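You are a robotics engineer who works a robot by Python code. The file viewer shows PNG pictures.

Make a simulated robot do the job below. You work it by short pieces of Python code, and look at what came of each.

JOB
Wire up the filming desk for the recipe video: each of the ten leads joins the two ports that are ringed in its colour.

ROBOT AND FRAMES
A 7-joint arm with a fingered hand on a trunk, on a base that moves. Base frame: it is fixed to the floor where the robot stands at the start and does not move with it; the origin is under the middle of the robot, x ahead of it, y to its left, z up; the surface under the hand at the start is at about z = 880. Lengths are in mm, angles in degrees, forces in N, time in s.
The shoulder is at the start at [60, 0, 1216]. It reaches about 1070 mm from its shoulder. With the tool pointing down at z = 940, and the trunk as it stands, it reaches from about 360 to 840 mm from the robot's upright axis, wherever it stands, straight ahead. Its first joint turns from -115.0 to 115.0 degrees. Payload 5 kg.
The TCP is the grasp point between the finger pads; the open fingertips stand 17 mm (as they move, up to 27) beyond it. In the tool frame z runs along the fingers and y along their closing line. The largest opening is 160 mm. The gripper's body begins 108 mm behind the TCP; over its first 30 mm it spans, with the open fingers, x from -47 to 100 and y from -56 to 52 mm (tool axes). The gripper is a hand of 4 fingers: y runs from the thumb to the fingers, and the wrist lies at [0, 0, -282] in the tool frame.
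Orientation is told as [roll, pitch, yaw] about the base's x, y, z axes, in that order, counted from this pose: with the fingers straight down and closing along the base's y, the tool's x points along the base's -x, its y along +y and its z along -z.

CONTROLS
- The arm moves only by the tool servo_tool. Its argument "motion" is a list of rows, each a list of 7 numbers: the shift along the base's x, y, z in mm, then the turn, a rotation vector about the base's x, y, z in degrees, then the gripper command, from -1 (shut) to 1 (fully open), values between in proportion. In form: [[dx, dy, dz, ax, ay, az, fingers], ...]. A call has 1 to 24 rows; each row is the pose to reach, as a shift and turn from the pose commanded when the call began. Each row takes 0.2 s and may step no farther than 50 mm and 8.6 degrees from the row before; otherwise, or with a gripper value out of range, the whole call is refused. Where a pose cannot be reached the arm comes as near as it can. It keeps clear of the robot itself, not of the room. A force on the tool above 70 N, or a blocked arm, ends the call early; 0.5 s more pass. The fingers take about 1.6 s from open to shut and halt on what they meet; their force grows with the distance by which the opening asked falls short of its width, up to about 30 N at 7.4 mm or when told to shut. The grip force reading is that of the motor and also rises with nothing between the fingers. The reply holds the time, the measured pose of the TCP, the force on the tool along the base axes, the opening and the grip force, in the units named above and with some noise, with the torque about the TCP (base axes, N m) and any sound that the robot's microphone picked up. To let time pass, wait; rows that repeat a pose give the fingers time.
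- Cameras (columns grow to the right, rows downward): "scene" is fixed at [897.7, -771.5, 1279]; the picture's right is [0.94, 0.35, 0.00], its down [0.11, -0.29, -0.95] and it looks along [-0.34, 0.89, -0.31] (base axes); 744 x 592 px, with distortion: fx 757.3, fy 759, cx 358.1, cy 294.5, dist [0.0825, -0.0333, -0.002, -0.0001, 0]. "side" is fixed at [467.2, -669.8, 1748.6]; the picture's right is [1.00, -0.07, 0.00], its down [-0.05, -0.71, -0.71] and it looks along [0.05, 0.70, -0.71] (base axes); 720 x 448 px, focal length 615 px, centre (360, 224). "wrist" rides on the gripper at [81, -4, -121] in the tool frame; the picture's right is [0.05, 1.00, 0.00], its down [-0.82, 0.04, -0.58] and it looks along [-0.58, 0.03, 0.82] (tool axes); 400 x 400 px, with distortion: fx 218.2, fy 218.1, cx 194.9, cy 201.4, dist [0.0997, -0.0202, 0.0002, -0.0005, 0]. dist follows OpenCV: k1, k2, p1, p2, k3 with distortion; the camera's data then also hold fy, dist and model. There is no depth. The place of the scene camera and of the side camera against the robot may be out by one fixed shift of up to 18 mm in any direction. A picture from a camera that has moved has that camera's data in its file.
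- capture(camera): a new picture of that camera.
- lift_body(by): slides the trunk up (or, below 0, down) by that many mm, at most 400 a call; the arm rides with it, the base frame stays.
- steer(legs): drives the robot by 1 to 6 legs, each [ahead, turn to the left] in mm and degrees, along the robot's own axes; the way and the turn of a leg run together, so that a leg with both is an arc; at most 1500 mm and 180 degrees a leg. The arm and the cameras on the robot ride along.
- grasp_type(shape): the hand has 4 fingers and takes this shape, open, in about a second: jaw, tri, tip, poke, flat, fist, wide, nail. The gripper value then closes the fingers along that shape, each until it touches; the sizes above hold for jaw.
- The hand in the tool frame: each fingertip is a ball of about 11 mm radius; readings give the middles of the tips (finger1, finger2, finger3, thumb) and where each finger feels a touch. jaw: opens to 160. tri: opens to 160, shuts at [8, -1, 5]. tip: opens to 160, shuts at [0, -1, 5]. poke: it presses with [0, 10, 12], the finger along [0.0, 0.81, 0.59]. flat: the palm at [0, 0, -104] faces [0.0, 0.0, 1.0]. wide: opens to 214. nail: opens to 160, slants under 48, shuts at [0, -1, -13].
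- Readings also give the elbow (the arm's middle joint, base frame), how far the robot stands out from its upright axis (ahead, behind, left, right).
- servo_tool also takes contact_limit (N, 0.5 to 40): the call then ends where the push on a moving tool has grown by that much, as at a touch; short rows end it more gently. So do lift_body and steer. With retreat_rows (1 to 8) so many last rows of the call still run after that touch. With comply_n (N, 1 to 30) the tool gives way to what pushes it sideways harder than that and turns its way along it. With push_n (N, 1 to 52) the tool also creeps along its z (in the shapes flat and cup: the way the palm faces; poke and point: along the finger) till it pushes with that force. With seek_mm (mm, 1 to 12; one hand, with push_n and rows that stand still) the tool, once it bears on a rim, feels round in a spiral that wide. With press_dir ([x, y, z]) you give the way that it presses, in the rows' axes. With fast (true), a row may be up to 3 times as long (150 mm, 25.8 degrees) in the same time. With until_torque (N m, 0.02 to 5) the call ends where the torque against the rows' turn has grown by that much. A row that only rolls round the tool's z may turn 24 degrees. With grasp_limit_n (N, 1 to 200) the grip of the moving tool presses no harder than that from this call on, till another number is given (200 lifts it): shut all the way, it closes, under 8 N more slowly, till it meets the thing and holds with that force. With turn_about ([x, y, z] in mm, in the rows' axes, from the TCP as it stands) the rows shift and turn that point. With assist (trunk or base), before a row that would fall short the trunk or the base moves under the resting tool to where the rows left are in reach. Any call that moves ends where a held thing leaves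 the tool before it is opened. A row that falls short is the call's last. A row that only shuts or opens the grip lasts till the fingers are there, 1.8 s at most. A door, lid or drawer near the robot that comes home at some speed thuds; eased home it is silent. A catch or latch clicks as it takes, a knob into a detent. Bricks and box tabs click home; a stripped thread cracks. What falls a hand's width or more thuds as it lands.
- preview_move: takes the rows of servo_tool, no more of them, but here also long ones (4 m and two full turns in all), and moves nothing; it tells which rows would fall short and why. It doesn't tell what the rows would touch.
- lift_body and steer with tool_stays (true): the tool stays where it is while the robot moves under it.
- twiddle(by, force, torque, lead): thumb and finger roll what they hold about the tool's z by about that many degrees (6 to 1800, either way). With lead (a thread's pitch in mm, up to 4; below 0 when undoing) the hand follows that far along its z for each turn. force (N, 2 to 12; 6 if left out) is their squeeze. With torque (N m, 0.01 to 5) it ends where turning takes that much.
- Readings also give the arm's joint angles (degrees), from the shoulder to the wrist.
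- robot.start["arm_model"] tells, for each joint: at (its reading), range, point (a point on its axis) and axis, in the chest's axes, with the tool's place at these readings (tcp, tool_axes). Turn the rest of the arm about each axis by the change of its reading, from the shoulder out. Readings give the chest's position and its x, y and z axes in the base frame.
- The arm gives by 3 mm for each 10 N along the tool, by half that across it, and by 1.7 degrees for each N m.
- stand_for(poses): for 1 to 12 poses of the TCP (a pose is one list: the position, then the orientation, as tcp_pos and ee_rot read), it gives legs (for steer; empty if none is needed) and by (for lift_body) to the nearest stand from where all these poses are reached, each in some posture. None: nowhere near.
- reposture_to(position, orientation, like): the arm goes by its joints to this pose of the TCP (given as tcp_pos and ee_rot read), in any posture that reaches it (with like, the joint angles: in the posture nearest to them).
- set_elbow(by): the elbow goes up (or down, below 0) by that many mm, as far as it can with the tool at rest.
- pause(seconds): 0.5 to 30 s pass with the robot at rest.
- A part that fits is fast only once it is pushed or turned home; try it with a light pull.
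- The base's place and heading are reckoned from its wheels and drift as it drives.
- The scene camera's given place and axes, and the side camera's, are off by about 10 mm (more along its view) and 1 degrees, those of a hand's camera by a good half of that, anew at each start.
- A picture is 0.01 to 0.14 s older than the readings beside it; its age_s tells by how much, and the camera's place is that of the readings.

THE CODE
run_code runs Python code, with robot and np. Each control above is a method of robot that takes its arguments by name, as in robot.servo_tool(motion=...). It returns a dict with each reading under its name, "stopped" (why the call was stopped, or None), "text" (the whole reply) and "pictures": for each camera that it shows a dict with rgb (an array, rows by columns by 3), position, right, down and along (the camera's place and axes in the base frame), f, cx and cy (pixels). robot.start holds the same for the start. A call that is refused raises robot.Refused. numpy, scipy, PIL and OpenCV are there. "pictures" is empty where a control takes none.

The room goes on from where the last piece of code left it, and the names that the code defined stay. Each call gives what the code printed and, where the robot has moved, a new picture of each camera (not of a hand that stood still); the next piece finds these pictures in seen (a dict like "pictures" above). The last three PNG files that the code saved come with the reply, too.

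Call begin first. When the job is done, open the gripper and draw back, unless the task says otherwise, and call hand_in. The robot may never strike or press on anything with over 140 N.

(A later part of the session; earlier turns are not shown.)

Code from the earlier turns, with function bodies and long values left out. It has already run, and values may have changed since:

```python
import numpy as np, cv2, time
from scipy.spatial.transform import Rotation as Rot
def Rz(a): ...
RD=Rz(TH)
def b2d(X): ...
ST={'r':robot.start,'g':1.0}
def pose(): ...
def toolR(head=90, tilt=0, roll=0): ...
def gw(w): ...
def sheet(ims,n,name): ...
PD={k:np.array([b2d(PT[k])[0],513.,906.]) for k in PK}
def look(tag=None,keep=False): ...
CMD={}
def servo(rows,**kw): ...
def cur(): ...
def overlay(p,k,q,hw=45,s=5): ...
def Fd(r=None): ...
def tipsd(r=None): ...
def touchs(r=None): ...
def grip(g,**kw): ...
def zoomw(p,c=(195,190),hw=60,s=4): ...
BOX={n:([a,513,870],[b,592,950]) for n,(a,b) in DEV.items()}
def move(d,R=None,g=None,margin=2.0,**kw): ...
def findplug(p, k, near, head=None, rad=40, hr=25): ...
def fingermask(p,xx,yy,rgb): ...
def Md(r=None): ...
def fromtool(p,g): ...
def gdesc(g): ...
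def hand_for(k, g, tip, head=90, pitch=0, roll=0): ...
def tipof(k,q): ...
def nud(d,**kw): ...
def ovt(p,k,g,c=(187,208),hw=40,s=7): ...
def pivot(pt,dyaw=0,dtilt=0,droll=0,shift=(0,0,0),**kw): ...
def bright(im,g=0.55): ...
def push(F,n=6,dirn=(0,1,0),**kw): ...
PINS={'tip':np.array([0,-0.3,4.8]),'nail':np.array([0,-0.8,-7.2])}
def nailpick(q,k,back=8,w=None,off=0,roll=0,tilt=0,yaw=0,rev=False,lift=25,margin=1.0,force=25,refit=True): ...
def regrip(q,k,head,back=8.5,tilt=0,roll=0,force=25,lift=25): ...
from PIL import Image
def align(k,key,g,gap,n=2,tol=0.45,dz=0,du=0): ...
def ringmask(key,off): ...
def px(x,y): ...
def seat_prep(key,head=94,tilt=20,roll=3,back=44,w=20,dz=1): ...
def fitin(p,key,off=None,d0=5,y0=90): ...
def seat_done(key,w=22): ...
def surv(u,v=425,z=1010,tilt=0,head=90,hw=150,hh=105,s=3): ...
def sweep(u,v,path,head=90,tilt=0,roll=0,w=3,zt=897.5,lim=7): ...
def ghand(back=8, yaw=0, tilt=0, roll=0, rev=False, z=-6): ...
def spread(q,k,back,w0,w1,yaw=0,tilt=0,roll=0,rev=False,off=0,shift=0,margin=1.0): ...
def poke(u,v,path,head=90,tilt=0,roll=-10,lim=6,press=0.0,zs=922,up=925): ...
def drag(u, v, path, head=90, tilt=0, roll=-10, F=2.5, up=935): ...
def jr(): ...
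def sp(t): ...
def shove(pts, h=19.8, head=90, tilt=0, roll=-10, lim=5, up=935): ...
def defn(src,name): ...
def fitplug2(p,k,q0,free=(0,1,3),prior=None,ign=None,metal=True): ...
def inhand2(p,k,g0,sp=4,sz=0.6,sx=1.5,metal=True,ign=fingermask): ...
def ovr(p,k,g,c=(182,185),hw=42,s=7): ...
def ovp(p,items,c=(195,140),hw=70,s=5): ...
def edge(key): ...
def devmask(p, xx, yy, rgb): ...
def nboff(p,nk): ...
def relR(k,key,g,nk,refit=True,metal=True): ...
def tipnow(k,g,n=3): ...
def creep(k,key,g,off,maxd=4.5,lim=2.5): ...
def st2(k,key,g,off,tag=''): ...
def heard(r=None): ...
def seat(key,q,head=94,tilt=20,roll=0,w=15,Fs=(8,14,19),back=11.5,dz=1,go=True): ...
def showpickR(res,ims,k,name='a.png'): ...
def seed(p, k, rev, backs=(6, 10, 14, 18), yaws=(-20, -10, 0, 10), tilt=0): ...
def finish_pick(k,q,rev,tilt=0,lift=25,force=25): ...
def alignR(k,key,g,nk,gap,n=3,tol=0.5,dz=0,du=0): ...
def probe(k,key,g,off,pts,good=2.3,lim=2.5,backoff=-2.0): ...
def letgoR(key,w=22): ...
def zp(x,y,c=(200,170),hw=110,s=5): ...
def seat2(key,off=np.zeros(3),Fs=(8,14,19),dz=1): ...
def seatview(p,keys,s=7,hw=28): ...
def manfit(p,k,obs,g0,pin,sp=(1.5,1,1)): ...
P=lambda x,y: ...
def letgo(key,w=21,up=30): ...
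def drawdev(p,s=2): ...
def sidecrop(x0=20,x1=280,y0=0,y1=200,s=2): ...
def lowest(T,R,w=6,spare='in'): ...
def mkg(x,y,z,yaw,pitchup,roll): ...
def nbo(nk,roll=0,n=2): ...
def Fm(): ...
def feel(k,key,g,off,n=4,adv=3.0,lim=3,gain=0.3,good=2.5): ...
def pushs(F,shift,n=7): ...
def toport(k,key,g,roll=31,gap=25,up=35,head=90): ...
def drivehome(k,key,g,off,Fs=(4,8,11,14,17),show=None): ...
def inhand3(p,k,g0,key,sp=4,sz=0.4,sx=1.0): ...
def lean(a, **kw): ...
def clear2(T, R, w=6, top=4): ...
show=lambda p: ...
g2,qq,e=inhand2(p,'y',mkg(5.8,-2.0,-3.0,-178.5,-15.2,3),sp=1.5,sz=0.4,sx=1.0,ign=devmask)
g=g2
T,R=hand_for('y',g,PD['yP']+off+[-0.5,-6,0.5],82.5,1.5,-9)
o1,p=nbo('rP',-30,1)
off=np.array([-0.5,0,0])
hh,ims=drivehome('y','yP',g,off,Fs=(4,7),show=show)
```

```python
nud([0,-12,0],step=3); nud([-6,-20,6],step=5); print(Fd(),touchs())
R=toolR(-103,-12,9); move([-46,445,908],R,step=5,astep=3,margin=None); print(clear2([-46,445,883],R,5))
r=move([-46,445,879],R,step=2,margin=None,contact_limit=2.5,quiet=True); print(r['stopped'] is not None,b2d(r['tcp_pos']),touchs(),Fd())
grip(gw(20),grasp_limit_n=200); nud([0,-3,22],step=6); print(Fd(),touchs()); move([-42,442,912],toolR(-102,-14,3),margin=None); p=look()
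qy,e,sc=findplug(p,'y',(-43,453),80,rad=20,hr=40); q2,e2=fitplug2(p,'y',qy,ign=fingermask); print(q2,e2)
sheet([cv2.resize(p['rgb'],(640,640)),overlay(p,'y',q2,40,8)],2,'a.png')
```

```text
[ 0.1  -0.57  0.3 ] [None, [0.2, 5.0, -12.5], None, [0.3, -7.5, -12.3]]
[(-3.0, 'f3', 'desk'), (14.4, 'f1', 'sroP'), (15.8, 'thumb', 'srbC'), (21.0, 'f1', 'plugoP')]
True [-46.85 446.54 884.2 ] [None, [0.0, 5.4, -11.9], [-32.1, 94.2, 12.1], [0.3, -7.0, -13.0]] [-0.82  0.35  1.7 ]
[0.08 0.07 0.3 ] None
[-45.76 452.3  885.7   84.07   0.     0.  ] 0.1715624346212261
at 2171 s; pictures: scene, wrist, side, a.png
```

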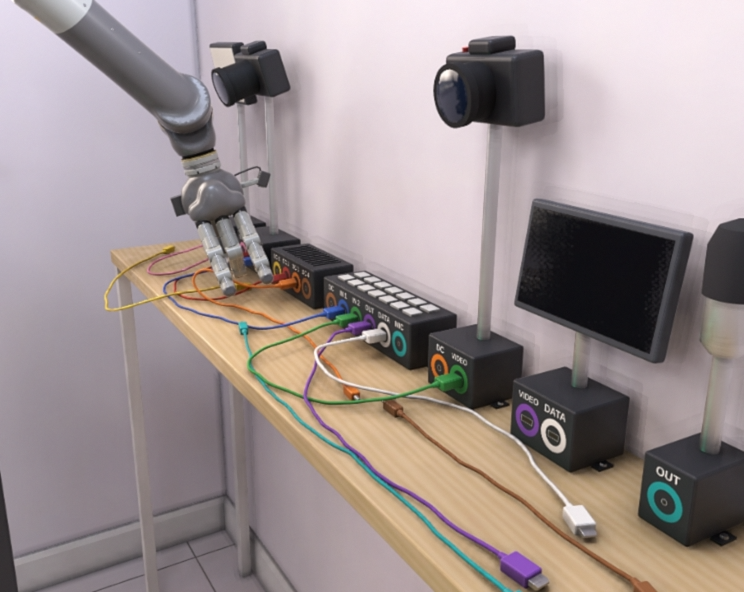

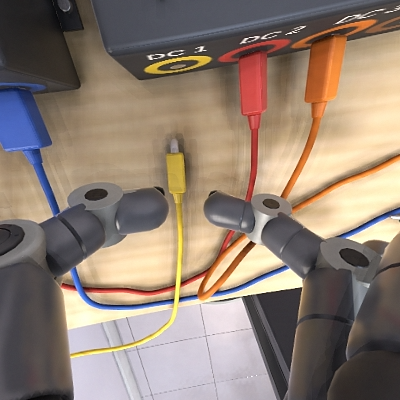

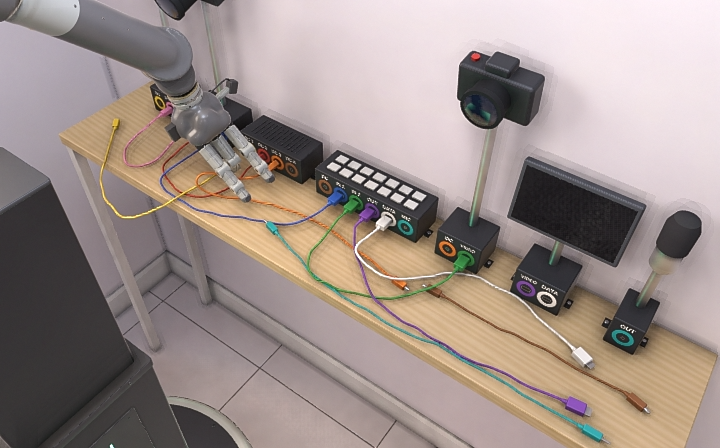

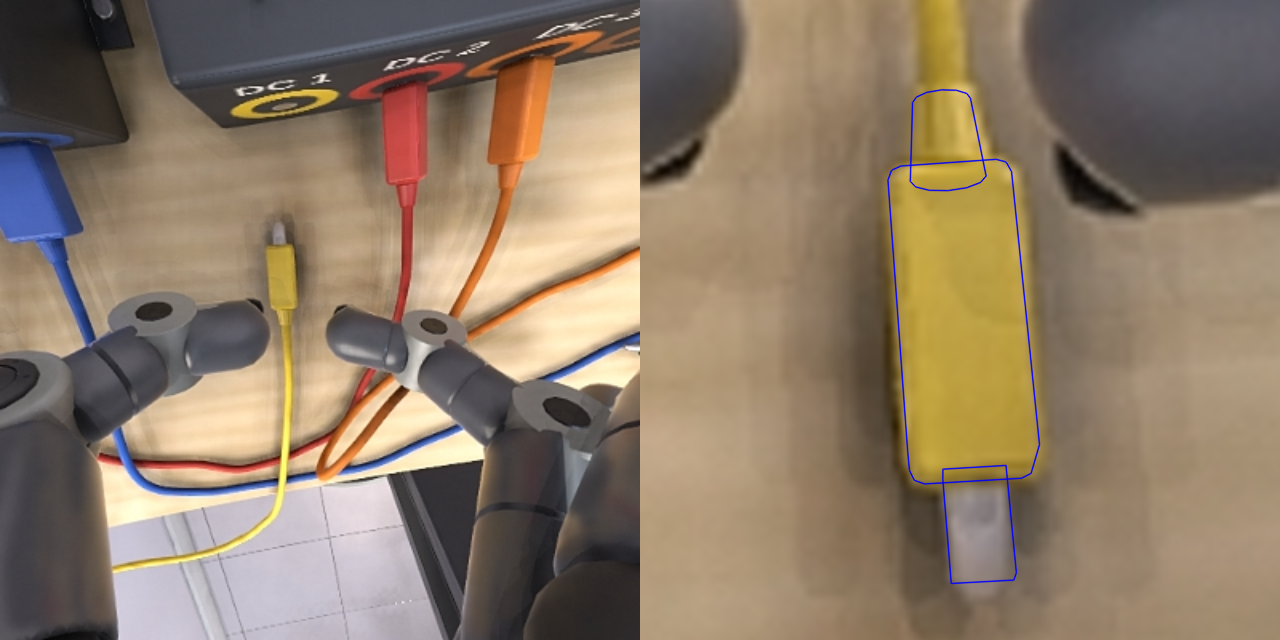

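```python
res,ims=nailpick(q2,'y',back=11,w=22,off=0,roll=2.5,tilt=-13,yaw=-9,rev=True,lift=22,force=18)
showpickR(res,ims,'y'); print(ST['r']['fingertips'],ST['r']['finger_force'])
if res:
    for hd,pt,roll in ((84.5,3,-8),(85.5,3,-8)):
        for dep in (0,5):
            T,R_=hand_for('y',res[0],PD['yP']+[0,dep,0],hd,pt,roll); print(hd,pt,roll,dep,clear2(T,R_,6))
```

```text
refit [0.39 0.3 ] -0.3 0.18
down [-45.46 441.54 881.1 ] F [0.57 0.1  2.8 ] tips [28.63 13.8  15.17 13.59] [None, None, None, -15.9]
shut 6.9 17.2 [None, [0.1, 4.6, -12.9], [-31.9, 118.0, -1.6], [1.2, -7.3, -13.0]]
on desk: centre(tool) [ 9.84 -2.53 -4.35] yaw -176.4 pitchup -12.8 roll 3.7 0.20
lifted : centre(tool) [10.53 -2.38 -3.18] yaw -175.2 pitchup -19.3 roll 4.2 0.16 w 5.5 [None, [-0.3, 5.8, -12.1], None, [1.1, -7.2, -13.3]]
[[30.3, 94.0, 4.6], [0.4, 12.9, -10.9], [-29.8, 97.4, 3.1], [-0.3, -16.7, -14.5]] 7.8
84.5 3 -8 0 [(3.6, 'f1', 'plugoP'), (4.4, 'finger', 'plugrP'), (4.6, 'finger', 'srrP'), (6.7, 'f1', 'power')]
84.5 3 -8 5 [(0.6, 'finger', 'plugrP'), (1.7, 'f1', 'power'), (3.4, 'finger', 'srrP'), (3.6, 'f1', 'plugoP')]
85.5 3 -8 0 [(3.7, 'finger', 'plugrP'), (3.9, 'f1', 'plugoP'), (4.1, 'finger', 'srrP'), (5.0, 'f1', 'power')]
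85.5 3 -8 5 [(0.0, 'f1', 'power'), (-0.0, 'finger', 'plugrP'), (3.2, 'finger', 'srrP'), (3.9, 'f1', 'plugoP')]
at 2182 s; pictures: scene, wrist, side, a.png
```

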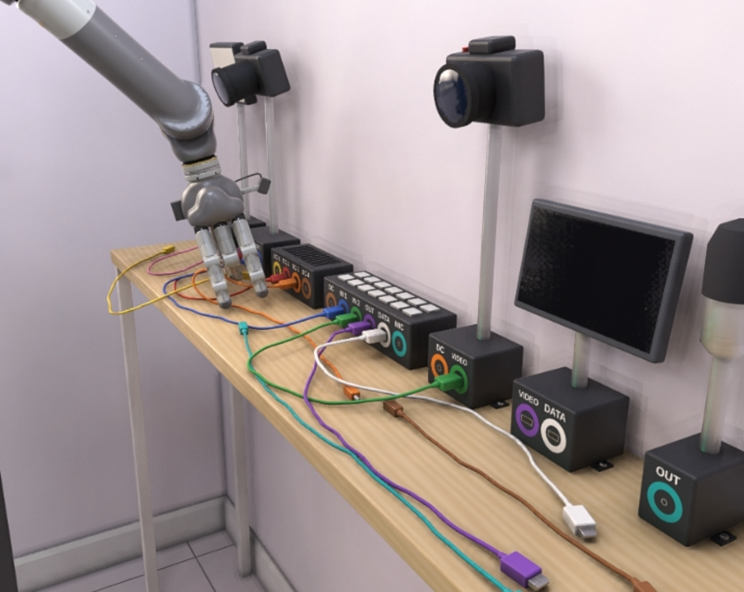

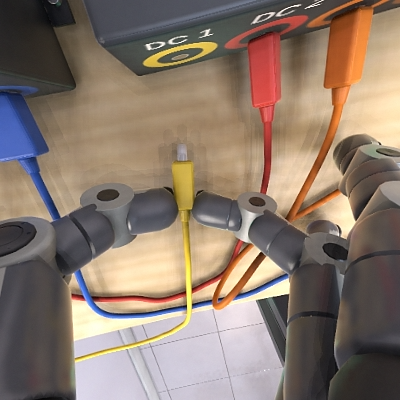

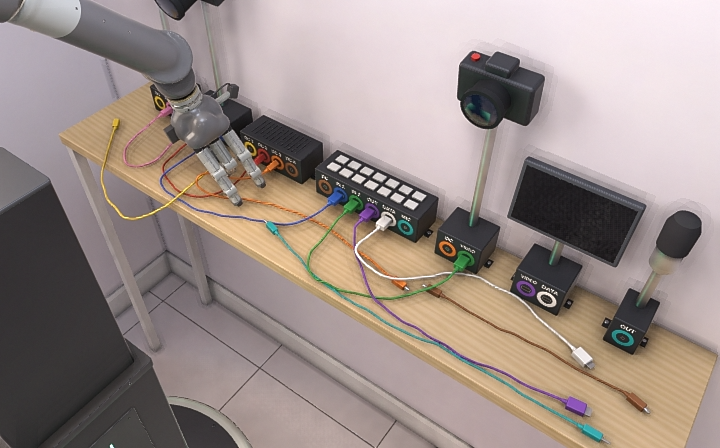

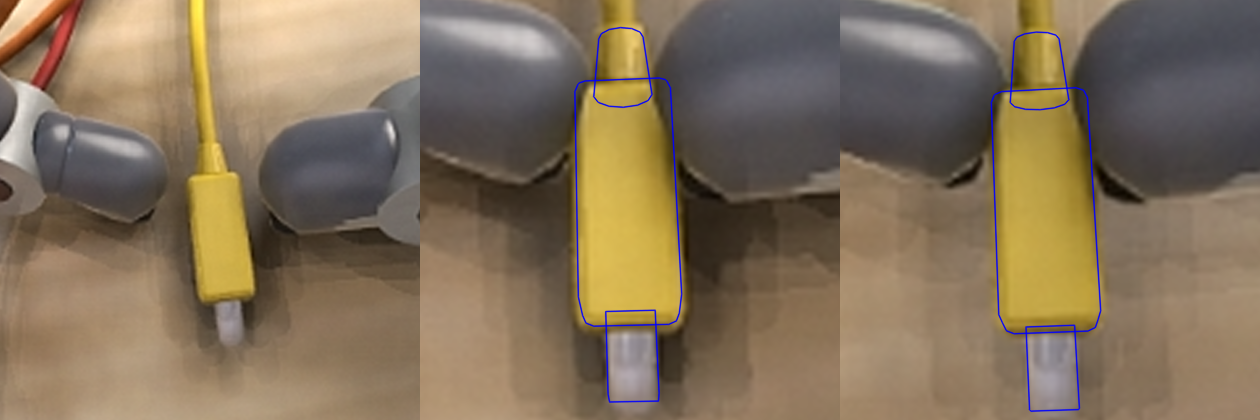

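```python
g=mkg(10.4,-2.4,-3.6,-175.5,-17.5,4.0); off=np.array([-0.5,0,0])
T,R=hand_for('y',g,PD['yP']+[0,-25,0],86.5,1,-9); move(T+[0,0,6],R,step=6,astep=3)
T,R=hand_for('y',g,PD['yP']+off+[-0.5,-6,0.6],86.5,1,-9); print(clear2(T+[0,11,0],R,6)); r=move(T,R,step=3,contact_limit=3); print(r['stopped'])
o1,p=nbo('rP',-30,1); g2,qq,e=inhand2(p,'y',g,sp=1,sz=0.3,sx=1.0,ign=devmask); print(gdesc(g2),e); ims=[show(p)]
t=probe('y','yP',g,off,[(-0.6,0.6)],good=1.2,backoff=-3,lim=3)
print(Fm(),Md(),ST['r']['grip_width'],touchs()); ims.append(show(look())); sheet(ims,2,'a.png')
```

```text
[(-0.3, 'f1', 'power'), (2.0, 'finger', 'plugrP'), (5.2, 'finger', 'srrP'), (5.3, 'f1', 'plugoP')]
None
neighbour offset [[-1.5, 0.0, 0.0]] 0.23
centre(tool) [ 8.86 -2.24 -3.51] yaw -175.7 pitchup -17.6 roll 4.5 0.23795832654248303
  creep -> [-1.71  1.28  0.88] stopped F [-0.16 -0.27  0.3 ] M [-0.02 -0.01 -0.01] [1, 3] 17.9
[ 0.15 -0.79  0.1 ] [ 0.03 -0.02  0.  ] 5.7 [None, [0.0, 4.6, -11.7], None, [-0.1, -6.4, -13.4]]
at 2189 s; pictures: scene, wrist, side, a.png
```

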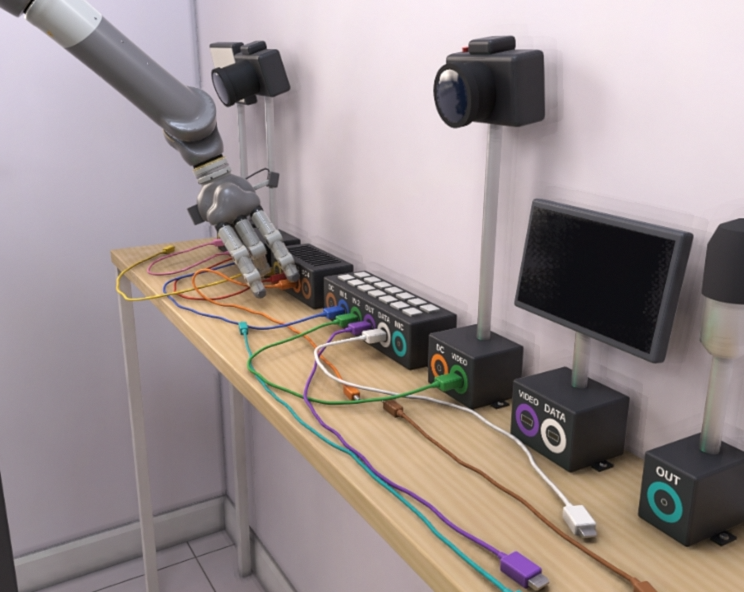

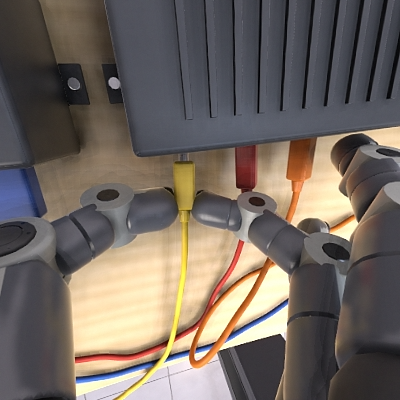

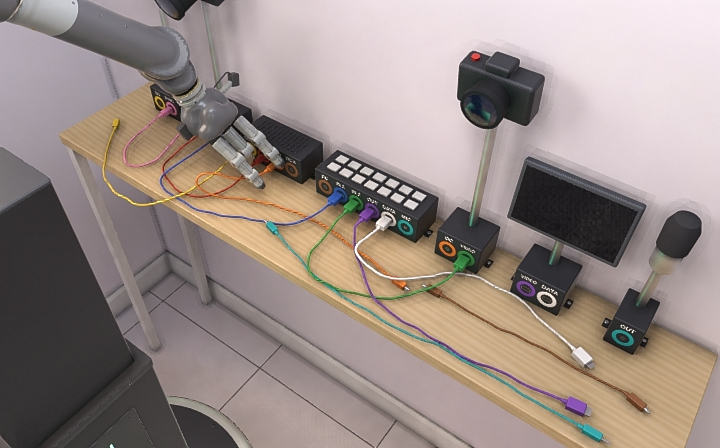

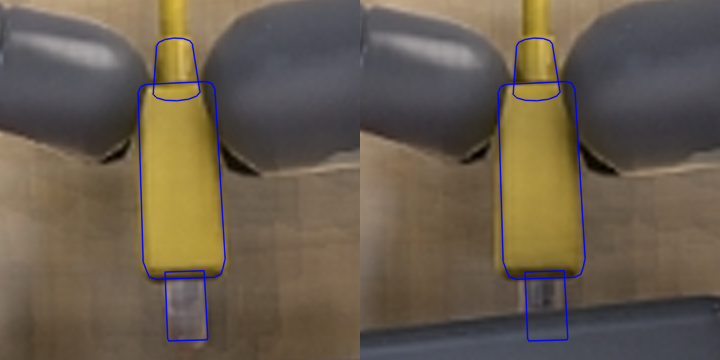

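```python
ims=[]
for F in (5,9,12):
    f=Fd(); r=pushs(F,np.clip([f[0]*0.22,0,f[2]*0.22],-1,1),n=7); t=st2('y','yP',g,off,str(F)); ims.append(show(look()))
    if heard(r) or ST['r']['grip_width']<2.5 or (touchs() or [None])[0] is not None: break
sheet(ims,3,'a.png'); print(touchs(),clear2(b2d(ST['r']['tcp_pos']),pose()[1],6))
```

```text
5 tip [-1.33  2.49 -0.09] F [ 0.03 -5.11 -1.1 ] M [ 0.07 -0.01  0.02] [1, 3] w 5.7 18.0 []
  9 tip [-1.56  3.14  0.41] F [ -1.52 -10.52   1.8 ] M [ 0.1  -0.04  0.08] [1, 3] w 6.0 17.4 []
  12 tip [-1.96  3.09  0.85] F [ -1.32 -11.67   0.5 ] M [ 0.14 -0.01  0.06] [1, 3] w 6.1 17.8 []
[None, [-0.2, 5.6, -11.8], None, [1.4, -7.1, -11.9]] [(1.8, 'f1', 'power'), (3.9, 'f1', 'plugoP'), (4.1, 'finger', 'plugrP'), (5.7, 'finger', 'srrP')]
at 2194 s; pictures: scene, wrist, side, a.png
```

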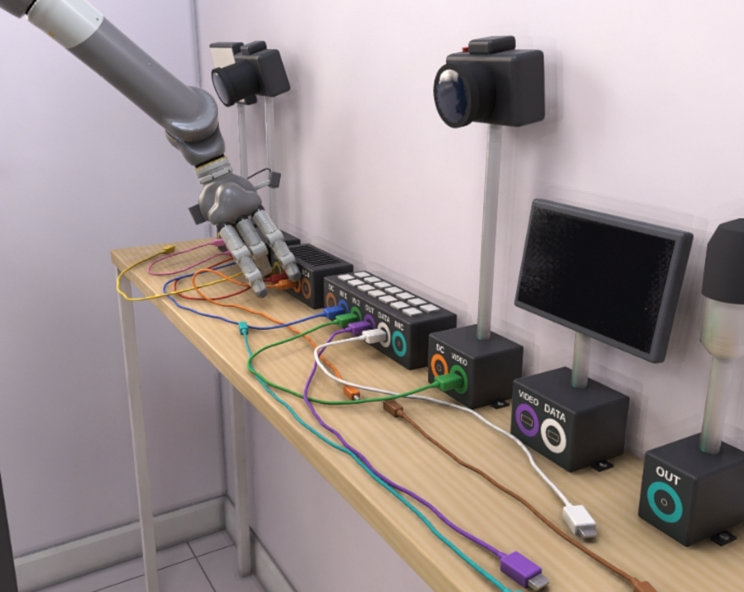

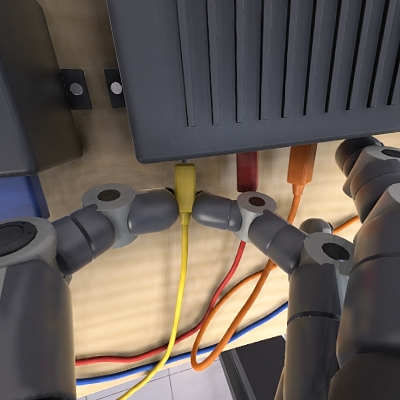

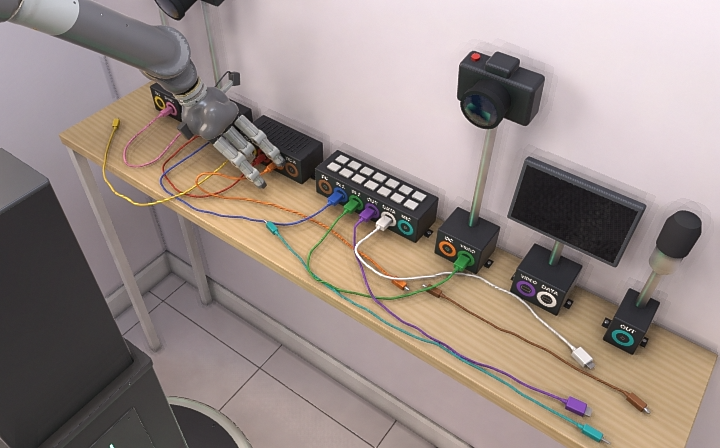

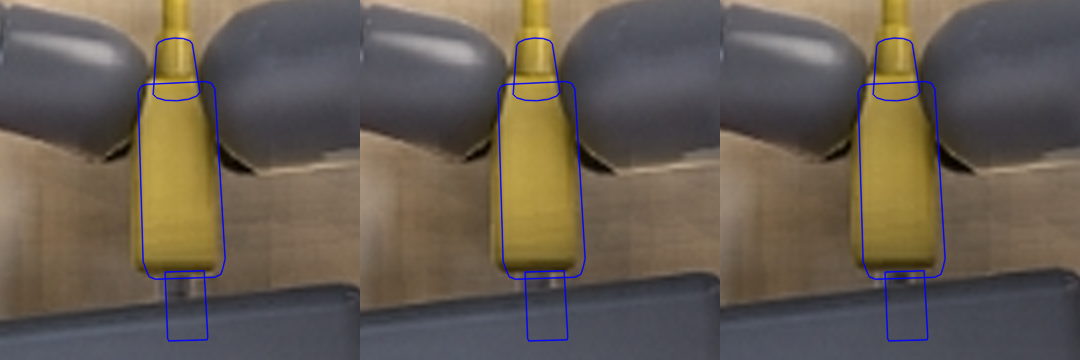

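```python
ims=[]
r=pushs(4,[2.5,0,0],n=6); st2('y','yP',g,off,'4'); ims.append(show(look()))
for F in (10,14):
    r=pushs(F,[0.4,0,0],n=7); t=st2('y','yP',g,off,str(F)); ims.append(show(look()))
    if heard(r) or ST['r']['grip_width']<2.5 or (touchs() or [None])[0] is not None: break
sheet(ims,3,'a.png'); print(touchs(),clear2(b2d(ST['r']['tcp_pos']),pose()[1],6))
```

```text
4 tip [-0.93  2.91  0.96] F [-2.93 -3.96 -0.7 ] M [0.02 0.01 0.07] [1, 3] w 6.0 18.4 []
  10 tip [-0.67  3.87  0.31] F [ -3.35 -10.38   0.3 ] M [0.12 0.01 0.13] [1, 3] w 6.0 18.2 []
  14 tip [-0.39  3.89  0.23] F [ -3.99 -14.09  -0.1 ] M [ 0.14 -0.05  0.06] [0, 1, 3] w 6.4 18.5 []
[[39.7, 93.7, 7.2], [-0.1, 4.9, -13.4], None, [3.1, -7.3, -11.2]] [(0.6, 'f1', 'power'), (3.0, 'finger', 'plugrP'), (5.5, 'f1', 'plugoP'), (5.7, 'finger', 'srrP')]
at 2198 s; pictures: scene, wrist, side, a.png
```

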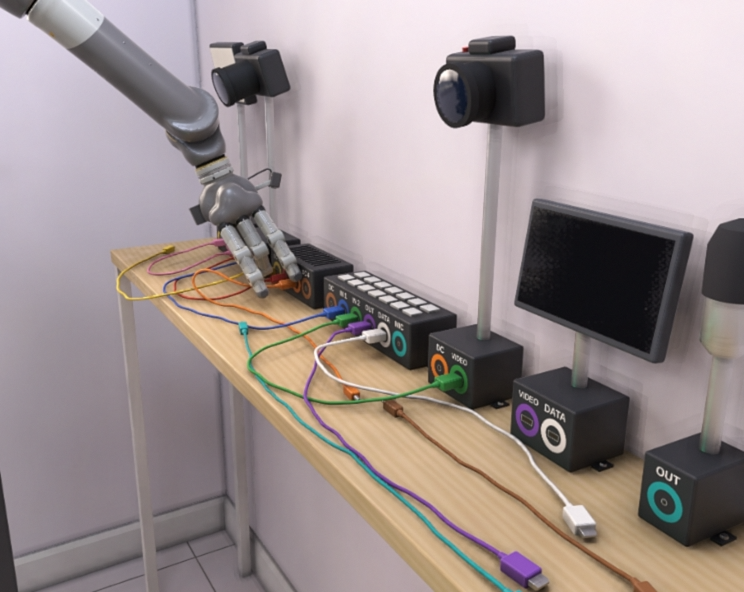

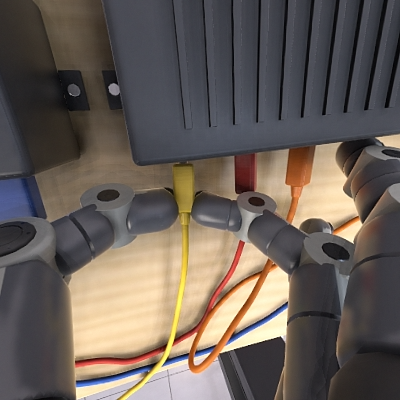

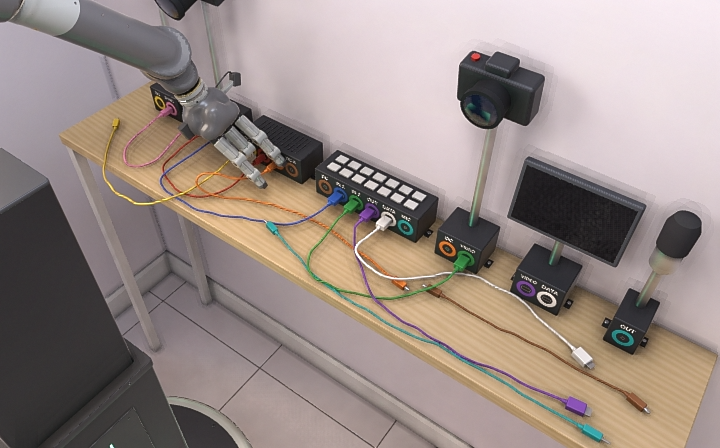

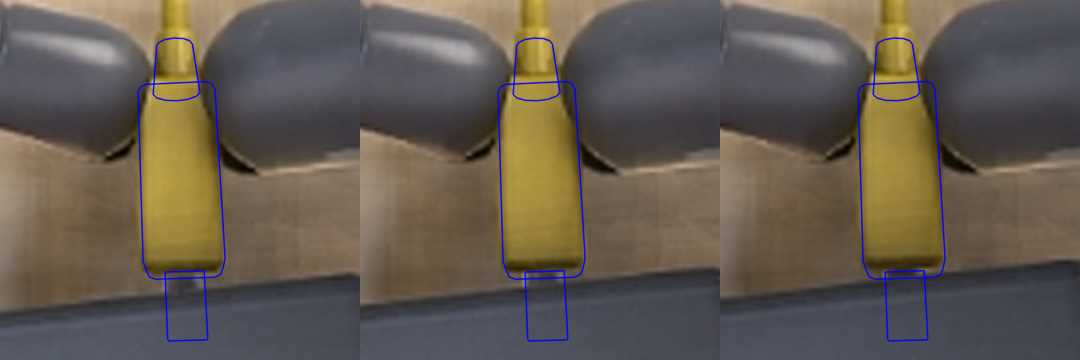

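```python
push(3,n=4); Rt=RD.T@CMD['R']; pt=cur()+Rt@PINS['nail']; pivot(pt,dyaw=-2.0,astep=1); st2('y','yP',g,off,'yawed'); ims=[show(look())]
for F in (14,18):
    r=pushs(F,[-0.3,0,0.2],n=8); t=st2('y','yP',g,off,str(F)); ims.append(show(look()))
    if heard(r) or ST['r']['grip_width']<2.5 or (touchs() or [None])[0] is not None: break
sheet(ims,3,'a.png'); print(touchs(),clear2(b2d(ST['r']['tcp_pos']),pose()[1],6))
```

```text
yawed tip [0.18 4.35 0.64] F [-2.7  -2.84 -0.8 ] M [ 0.   -0.05  0.16] [1, 3] w 6.1 17.9 []
  14 tip [0.64 4.2  0.22] F [ -4.76 -14.88  -0.4 ] M [ 0.11 -0.02  0.15] [1, 3] w 6.5 18.3 []
  18 tip [0.26 5.33 0.53] F [ -3.68 -17.38   1.6 ] M [ 0.14 -0.02  0.15] [1, 3] w 6.5 17.8 []
[None, [-0.7, 4.8, -12.3], None, [3.0, -7.9, -9.5]] [(2.6, 'f1', 'power'), (3.1, 'finger', 'plugrP'), (5.0, 'f1', 'plugoP'), (5.6, 'finger', 'srrP')]
at 2204 s; pictures: scene, wrist, side, a.png
```

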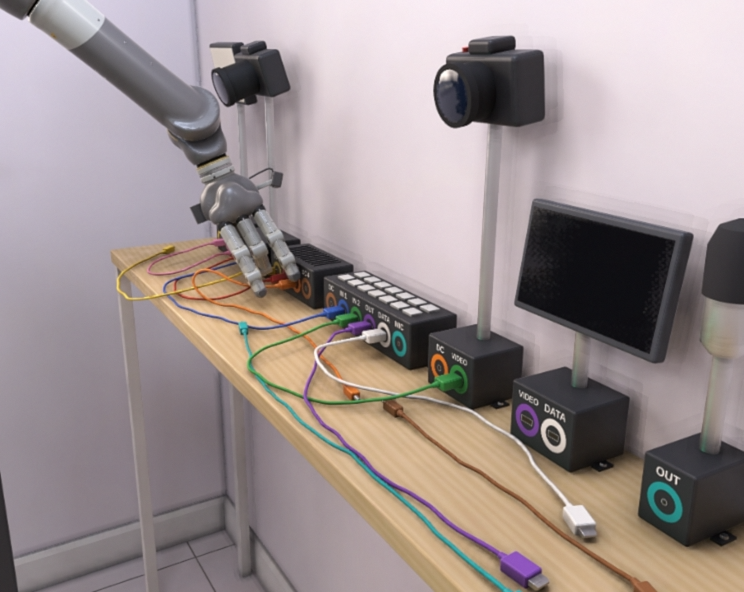

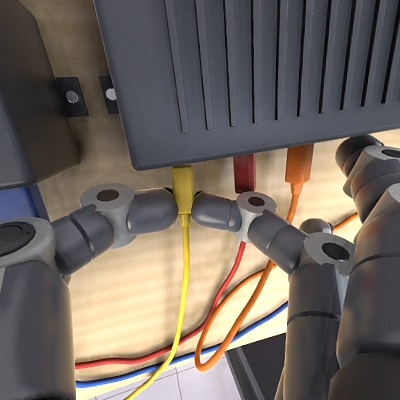

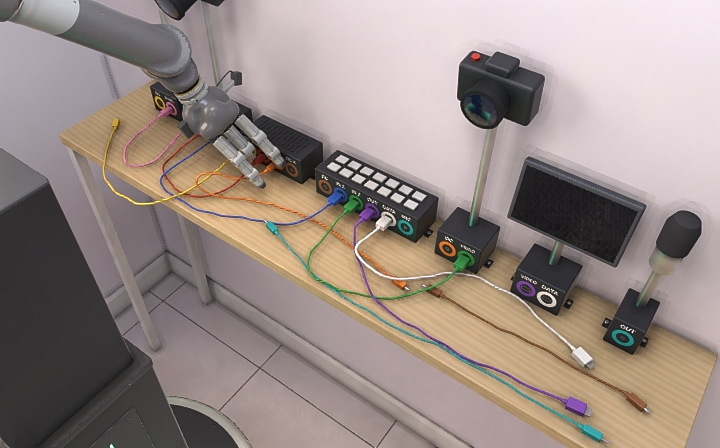

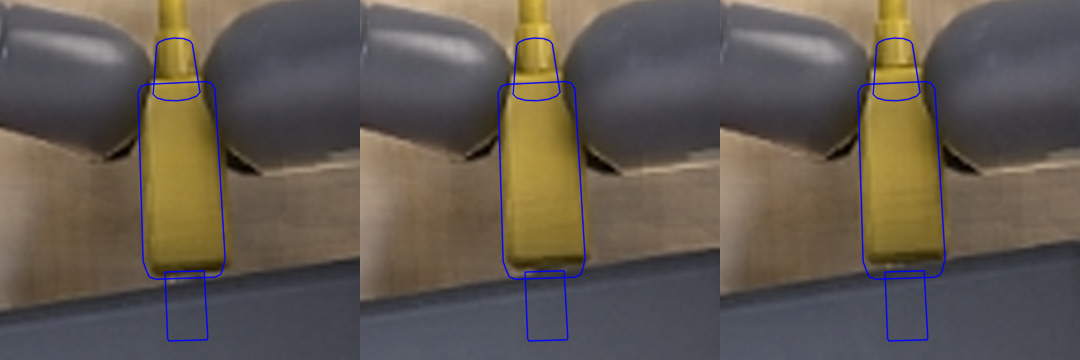

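```python
push(3,n=3); grip(-1,grasp_limit_n=24)
def wiggle(F,rad=1.5,c=(0,0),n=16,turns=2):
    rows=[]
    for i in range(n):
        a=2*np.pi*turns*(i+1)/n; s=RD@np.array([c[0]+rad*np.cos(a),0,c[1]+rad*np.sin(a)]); rows.append(list(s)+[0,0,0,ST['g']])
    rows+= [list(RD@np.array([c[0],0,c[1]]))+[0,0,0,ST['g']]]*3
    return servo(rows,push_n=F,press_dir=[float(v) for v in RD@np.array([0,1.,0])])
r=wiggle(12,1.8,(-0.8,0.8),n=20); st2('y','yP',g,off,'wiggle'); p=look(); ims=[overlay(p,'y',fromtool(p,g),45,7)]
print(touchs(),clear2(b2d(ST['r']['tcp_pos']),pose()[1],6)); sheet(ims,1,'a.png')
```

```text
wiggle tip [0.37 4.57 1.55] F [ -3.72 -12.41  -0.4 ] M [0.05 0.   0.12] [1, 3] w 5.0 24.0 []
[None, [-0.8, 4.9, -11.6], None, [3.9, -8.4, -10.1]] [(3.1, 'f1', 'power'), (4.2, 'finger', 'plugrP'), (7.1, 'f1', 'plugoP'), (7.1, 'finger', 'srrP')]
at 2210 s; pictures: scene, wrist, side, a.png
```

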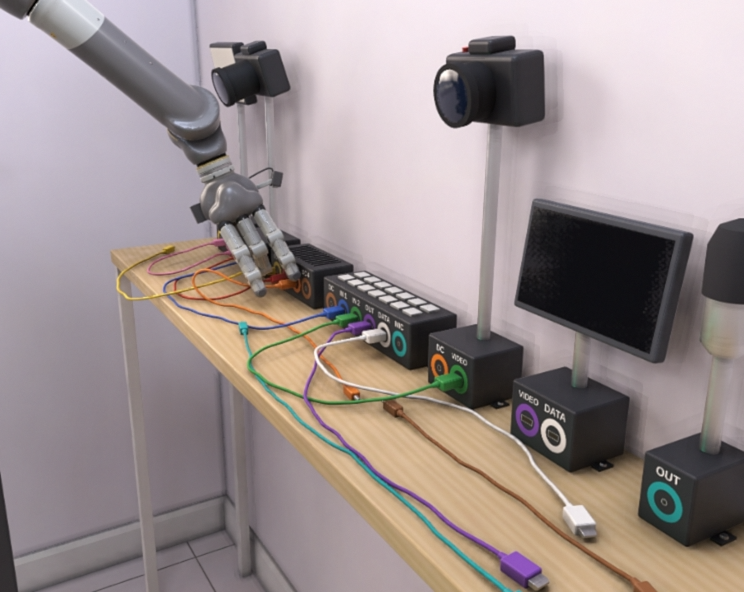

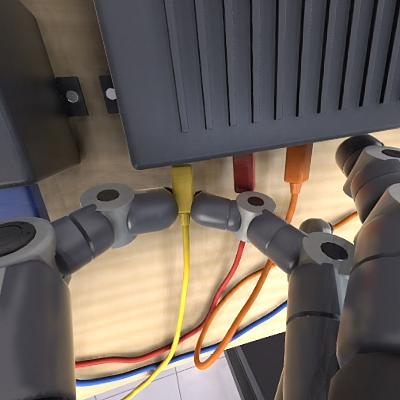

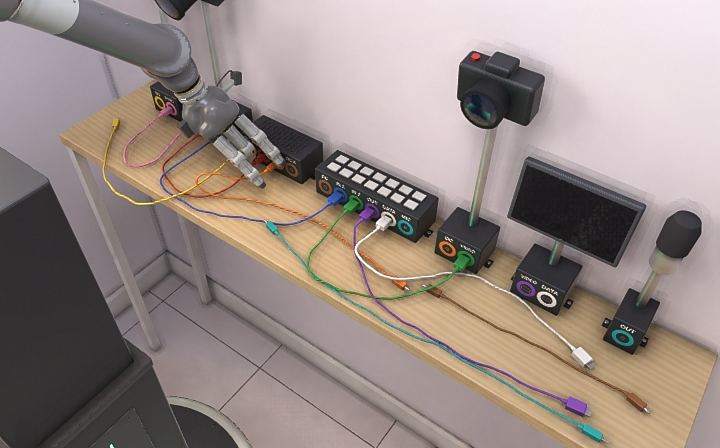

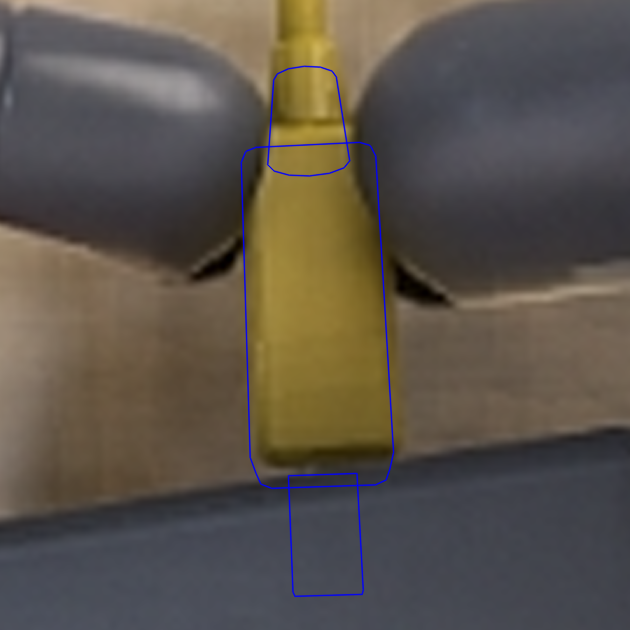

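```python
push(2,n=5); log=[]
def frontpx(p):
    g2,qq,e=inhand2(p,'y',gcur[0],sp=0.7,sz=0.2,sx=2.0,metal=False); return g2,tipof('y',qq)-PD['yP']-off,qq
gcur=[mkg(8.4,-2.4,-3.9,-175.5,-17.5,4.0)]
for s in ([0,0],[-2,0],[-2,0],[-2,0],[3,0],[0,2],[0,-2],[0,-2],[0,2]):
    r=pushs(2,[s[0],0,s[1]],n=6); F=Fd(); p=look(); g2,t2,qq=frontpx(p); t=tipof('y',fromtool(p,gcur[0]))-PD['yP']-off
    print(s,'hand',t.round(1),'fit',t2.round(1),'ypr',qq[3:].round(1),'F',F.round(1),'M',Md())
Image.fromarray(overlay(p,'y',qq,45,7)).save('a.png')
```

```text
[0, 0] hand [0.8 2.  1.6] fit [0.1 2.3 1.5] ypr [85.8  0.6 -9.6] F [-1.9 -3.  -2. ] M [-0.03 -0.01  0.1 ]
[-2, 0] hand [0.6 1.8 1.6] fit [0.3 2.  1.6] ypr [85.   0.8 -9.2] F [ 0.3 -3.1 -1.8] M [-0.01  0.02  0.05]
[-2, 0] hand [-0.7  3.1  0.7] fit [0.2 3.  0.7] ypr [ 83.5   0.9 -10.8] F [ 2.2 -2.2 -1.8] M [-0.02  0.02  0.  ]
[-2, 0] hand [-1.7  2.3  1.1] fit [0.3 2.2 1.2] ypr [ 81.8   1.2 -10.9] F [ 5.  -1.9 -3.2] M [ 0.02  0.02 -0.03]
[3, 0] hand [-1.   2.2  1.4] fit [0.2 2.2 1.4] ypr [ 82.9   1.1 -10. ] F [ 1.4 -2.5 -2.2] M [0.   0.   0.01]
[0, 2] hand [-0.8  2.3  2.4] fit [-0.2  2.4  2.4] ypr [ 84.3   0.8 -11. ] F [ 1.2 -1.2 -4.2] M [-0.04 -0.02  0.06]
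[0, -2] hand [-0.6  1.5  2. ] fit [0.3 1.5 2. ] ypr [ 83.6   1.  -10.4] F [-0.1 -1.9 -1.9] M [ 0.03 -0.03  0.02]
[0, -2] hand [-0.9  1.4  0.4] fit [-0.2  1.6  0.5] ypr [83.7  1.  -9.6] F [ 1.2 -2.4  0.1] M [0.01 0.02 0.01]
[0, 2] hand [-1.3  2.   1. ] fit [-0.   1.9  1.1] ypr [82.9  1.  -9.6] F [ 1.5 -4.5 -1.8] M [ 0.02 -0.01  0.04]
at 2224 s; pictures: scene, wrist, side, a.png
```

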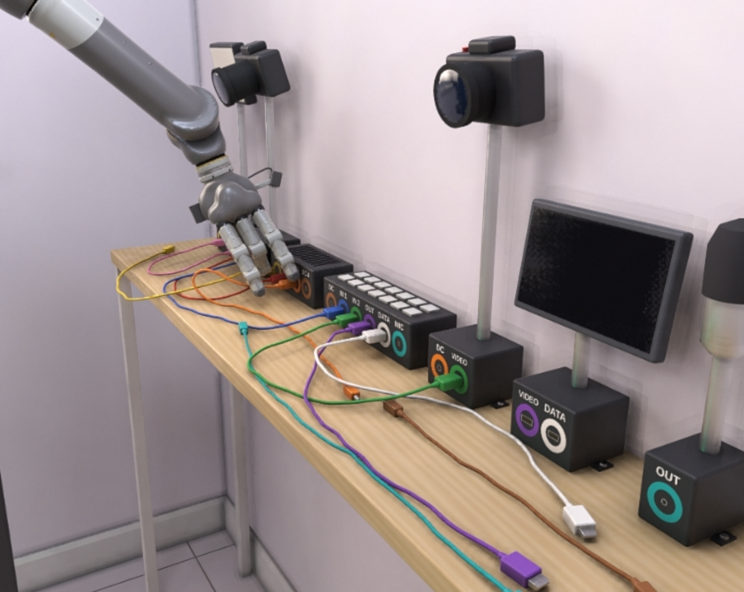

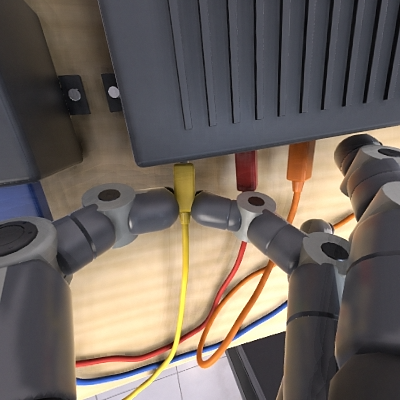

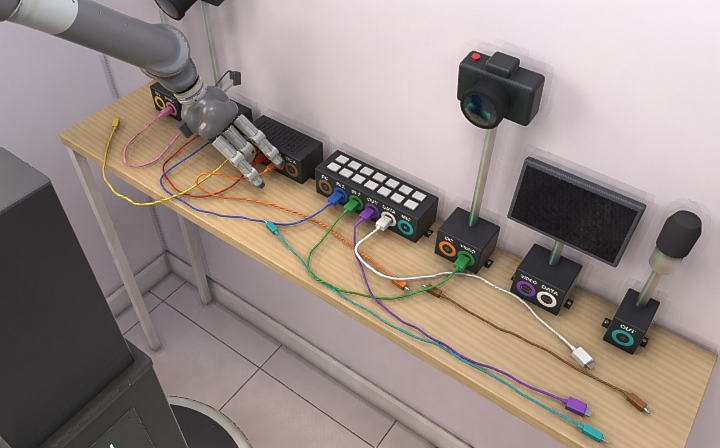

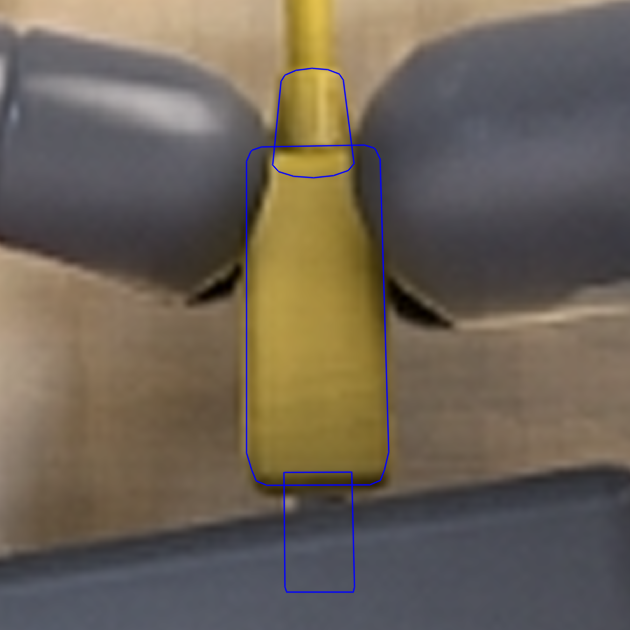

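```python
import inspect
print(cur(),Fd(),touchs())
```

```text
[-34.04 485.84 904.6 ] [ 1.5  -4.51 -1.8 ] [None, [-0.2, 5.2, -12.6], None, [0.8, -7.1, -11.7]]
at 2224 s; pictures: none, as the robot has not moved
```

```python
p=look()
from PIL import Image
Image.fromarray(bright(zoomw(p,c=(195,190),hw=90,s=4),0.7)).save('a.png')
```

```text
at 2224 s; pictures: a.png
```

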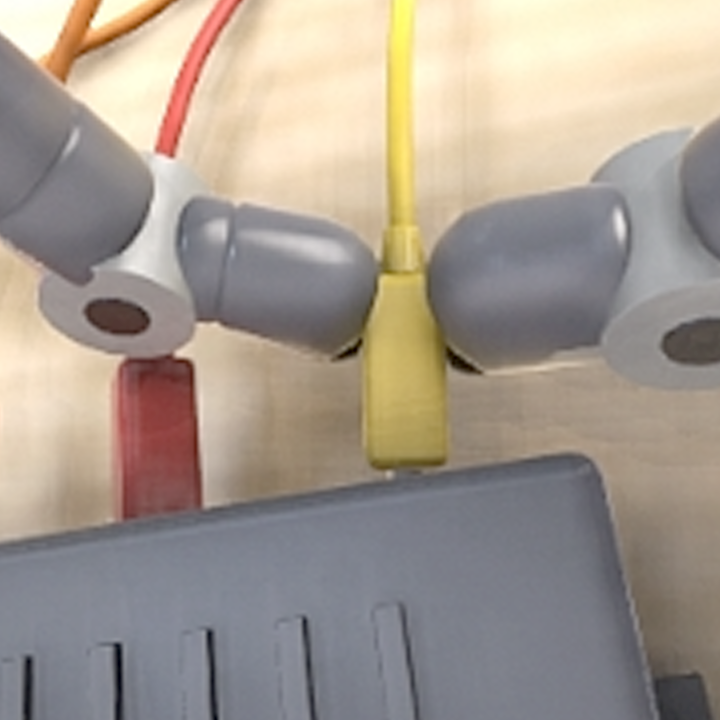

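```python
print(tipsd()); Rt=RD.T@CMD['R']; print(Rt.round(3)); print(cur()); print(BOX)
print(clear2(cur(),CMD['R'],6,top=6)); print(gdesc(gcur[0])); print(fromtool(look(),gcur[0]))
s=robot.capture(camera='scene')['pictures']['scene']; Image.fromarray(s['rgb']).save('b.png')
s=robot.capture(camera='side')['pictures']['side']; Image.fromarray(s['rgb']).save('c.png')
Image.fromarray(p['rgb']).resize((800,800),Image.LANCZOS).save('a.png')
```

```text
[[ 60.79 499.68 927.82]
 [-24.93 480.39 918.03]
 [ 54.23 442.   910.  ]
 [-52.14 484.76 914.53]]
[[ 0.1   0.96  0.24]
 [ 0.94 -0.17  0.29]
 [ 0.32  0.2  -0.93]]
[-34.04 485.84 904.6 ]
{'light': ([-338, 513, 870], [-253, 592, 950]), 'cam1': ([-216.5, 513, 870], [-93.5, 592, 950]), 'power': ([-55.7, 513, 870], [105.3, 592, 950]), 'switch': ([146.6, 513, 870], [383.6, 592, 950]), 'cam2': ([427.6, 513, 870], [512.6, 592, 950]), 'mon': ([583.3, 513, 870], [668.3, 592, 950]), 'mic': ([753.7, 513, 870], [800.7, 592, 950]), 'keys': ([152, 520, 940], [378, 590, 957]), 'wall': ([-900, 597, 0], [1500, 900, 2500]), 'lens1': ([-187, 469, 1179], [-121, 560, 1243]), 'body1': ([-215, 533, 1190], [-94, 595, 1290]), 'lens2': ([437, 496, 1195], [503, 560, 1263]), 'body2': ([408, 535, 1195], [532, 597, 1300]), 'lightp': ([-358, 528, 1173], [-230, 575, 1282]), 'screen': ([529, 550, 1005], [723, 595, 1130]), 'michead': ([750, 520, 1000], [805, 597, 1190]), 'pole0': ([-303, 547, 950], [-288, 563, 1180]), 'pole1': ([-163, 547, 950], [-147, 563, 1200]), 'pole2': ([462, 547, 950], [478, 563, 1200]), 'pole3': ([617, 547, 950], [635, 565, 1010]), 'pole4': ([768, 540, 950], [786, 563, 1010])}
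[(3.2, 'f1', 'power'), (4.3, 'finger', 'plugrP'), (4.9, 'f1', 'plugoP'), (6.8, 'finger', 'srrP'), (9.1, 'thumb', 'plugbC'), (13.2, 'wrist', 'lens1')]
centre(tool) [ 8.4 -2.4 -3.9] yaw -175.5 pitchup -17.5 roll 4.0
[-36.18 492.3  910.5   84.53   0.85  -8.98]
at 2224 s; pictures: b.png, c.png, a.png
```

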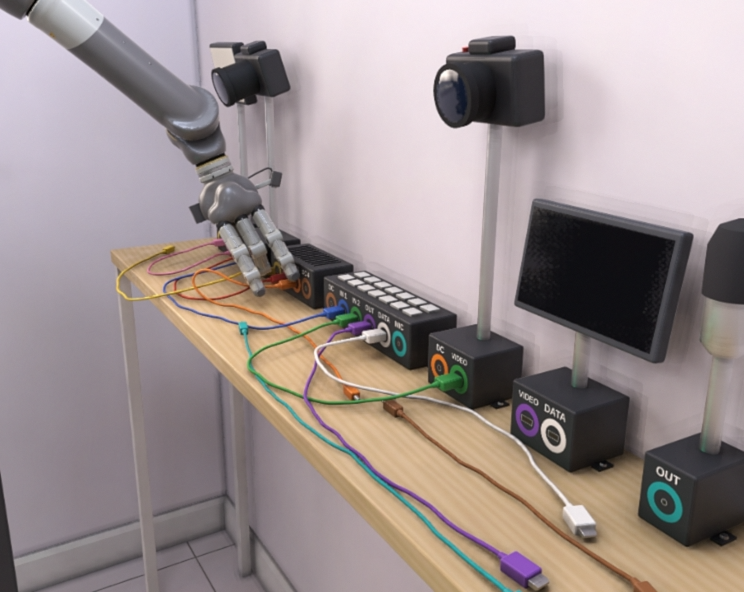

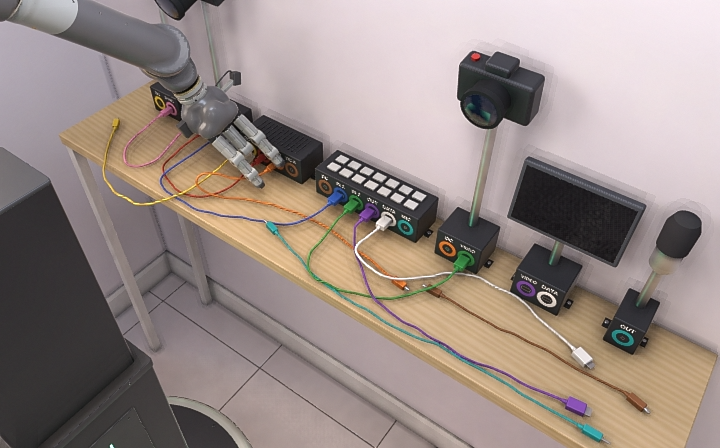

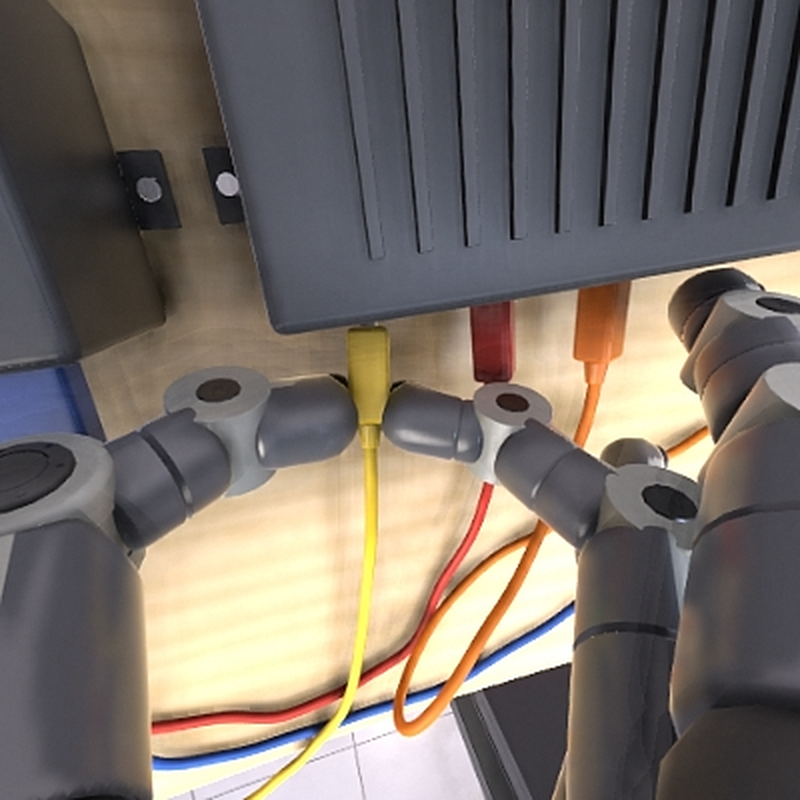

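```python
k='y';key='yP'; g=gcur[0]
nud([0,0,-0.6],step=0.6); st2(k,key,g,off,'z')
grip(-1,grasp_limit_n=30); st2(k,key,g,off,'grip')
def pv(dy=0,dt=0,F=None,n=6):
    # turn about the plug's tip, optionally under a push
    tip=tipnow(k,g,1); Rd=Rz(dy)@Rot.from_rotvec(np.radians(dt)*np.array([1.,0,0])).as_matrix(); c=cur()
    rows=[]
    for i in range(n):
        a=min(1,(i+1)/(n-2)); Ra=Rz(dy*a)@Rot.from_rotvec(np.radians(dt*a)*np.array([1.,0,0])).as_matrix()
        s=tip+Ra@(c-tip)-c; rv=Rot.from_matrix(RD@Ra@RD.T).as_rotvec(degrees=True)
        rows.append(list(RD@s)+list(rv)+[ST['g']])
    return servo(rows,push_n=F,press_dir=[float(v) for v in RD@np.array([0,1.,0])])
ims=[]
push(8); st2(k,key,g,off,'8'); ims.append(ovt(look(),k,g,hw=40,s=5))
for dt in (-5,5,5,-5):
    pv(dt=dt,F=8); t=st2(k,key,g,off,'dt %d'%dt); ims.append(ovt(look(),k,g,hw=40,s=5))
    if t[1]>4.3 or heard(): break
sheet(ims,3,'a.png')
```

```text
z tip [-1.23  1.84  0.93] F [ 0.01 -1.7  -1.  ] M [ 0.04 -0.    0.02] [1, 3] w 4.8 23.8 []
  grip tip [-1.09  1.68  0.98] F [ 1.14 -2.71 -1.1 ] M [0.01 0.01 0.  ] [1, 3] w 4.8 16.6 []
  8 tip [-1.52  2.19  0.78] F [ 0.56 -6.5  -1.7 ] M [ 0.06 -0.01  0.06] [1, 3] w 4.8 30.4 []
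  dt -5 tip [-2.03  2.62  0.44] F [-0.81 -6.89 -0.6 ] M [ 0.08 -0.03  0.09] [1, 3] w 4.4 29.9 []
  dt 5 tip [-1.88  1.82  1.3 ] F [-0.68 -8.88 -0.3 ] M [0.07 0.01 0.05] [1, 3] w 4.5 30.7 []
  dt 5 tip [-2.71  2.21  0.71] F [-1.33 -9.05  1.1 ] M [0.11 0.02 0.07] [1, 3] w 4.6 29.6 []
  dt -5 tip [-1.23  2.3   1.33] F [ 0.24 -6.12 -1.2 ] M [ 0.09 -0.04  0.04] [1, 3] w 4.4 30.1 []
at 2232 s; pictures: scene, wrist, side, a.png
```

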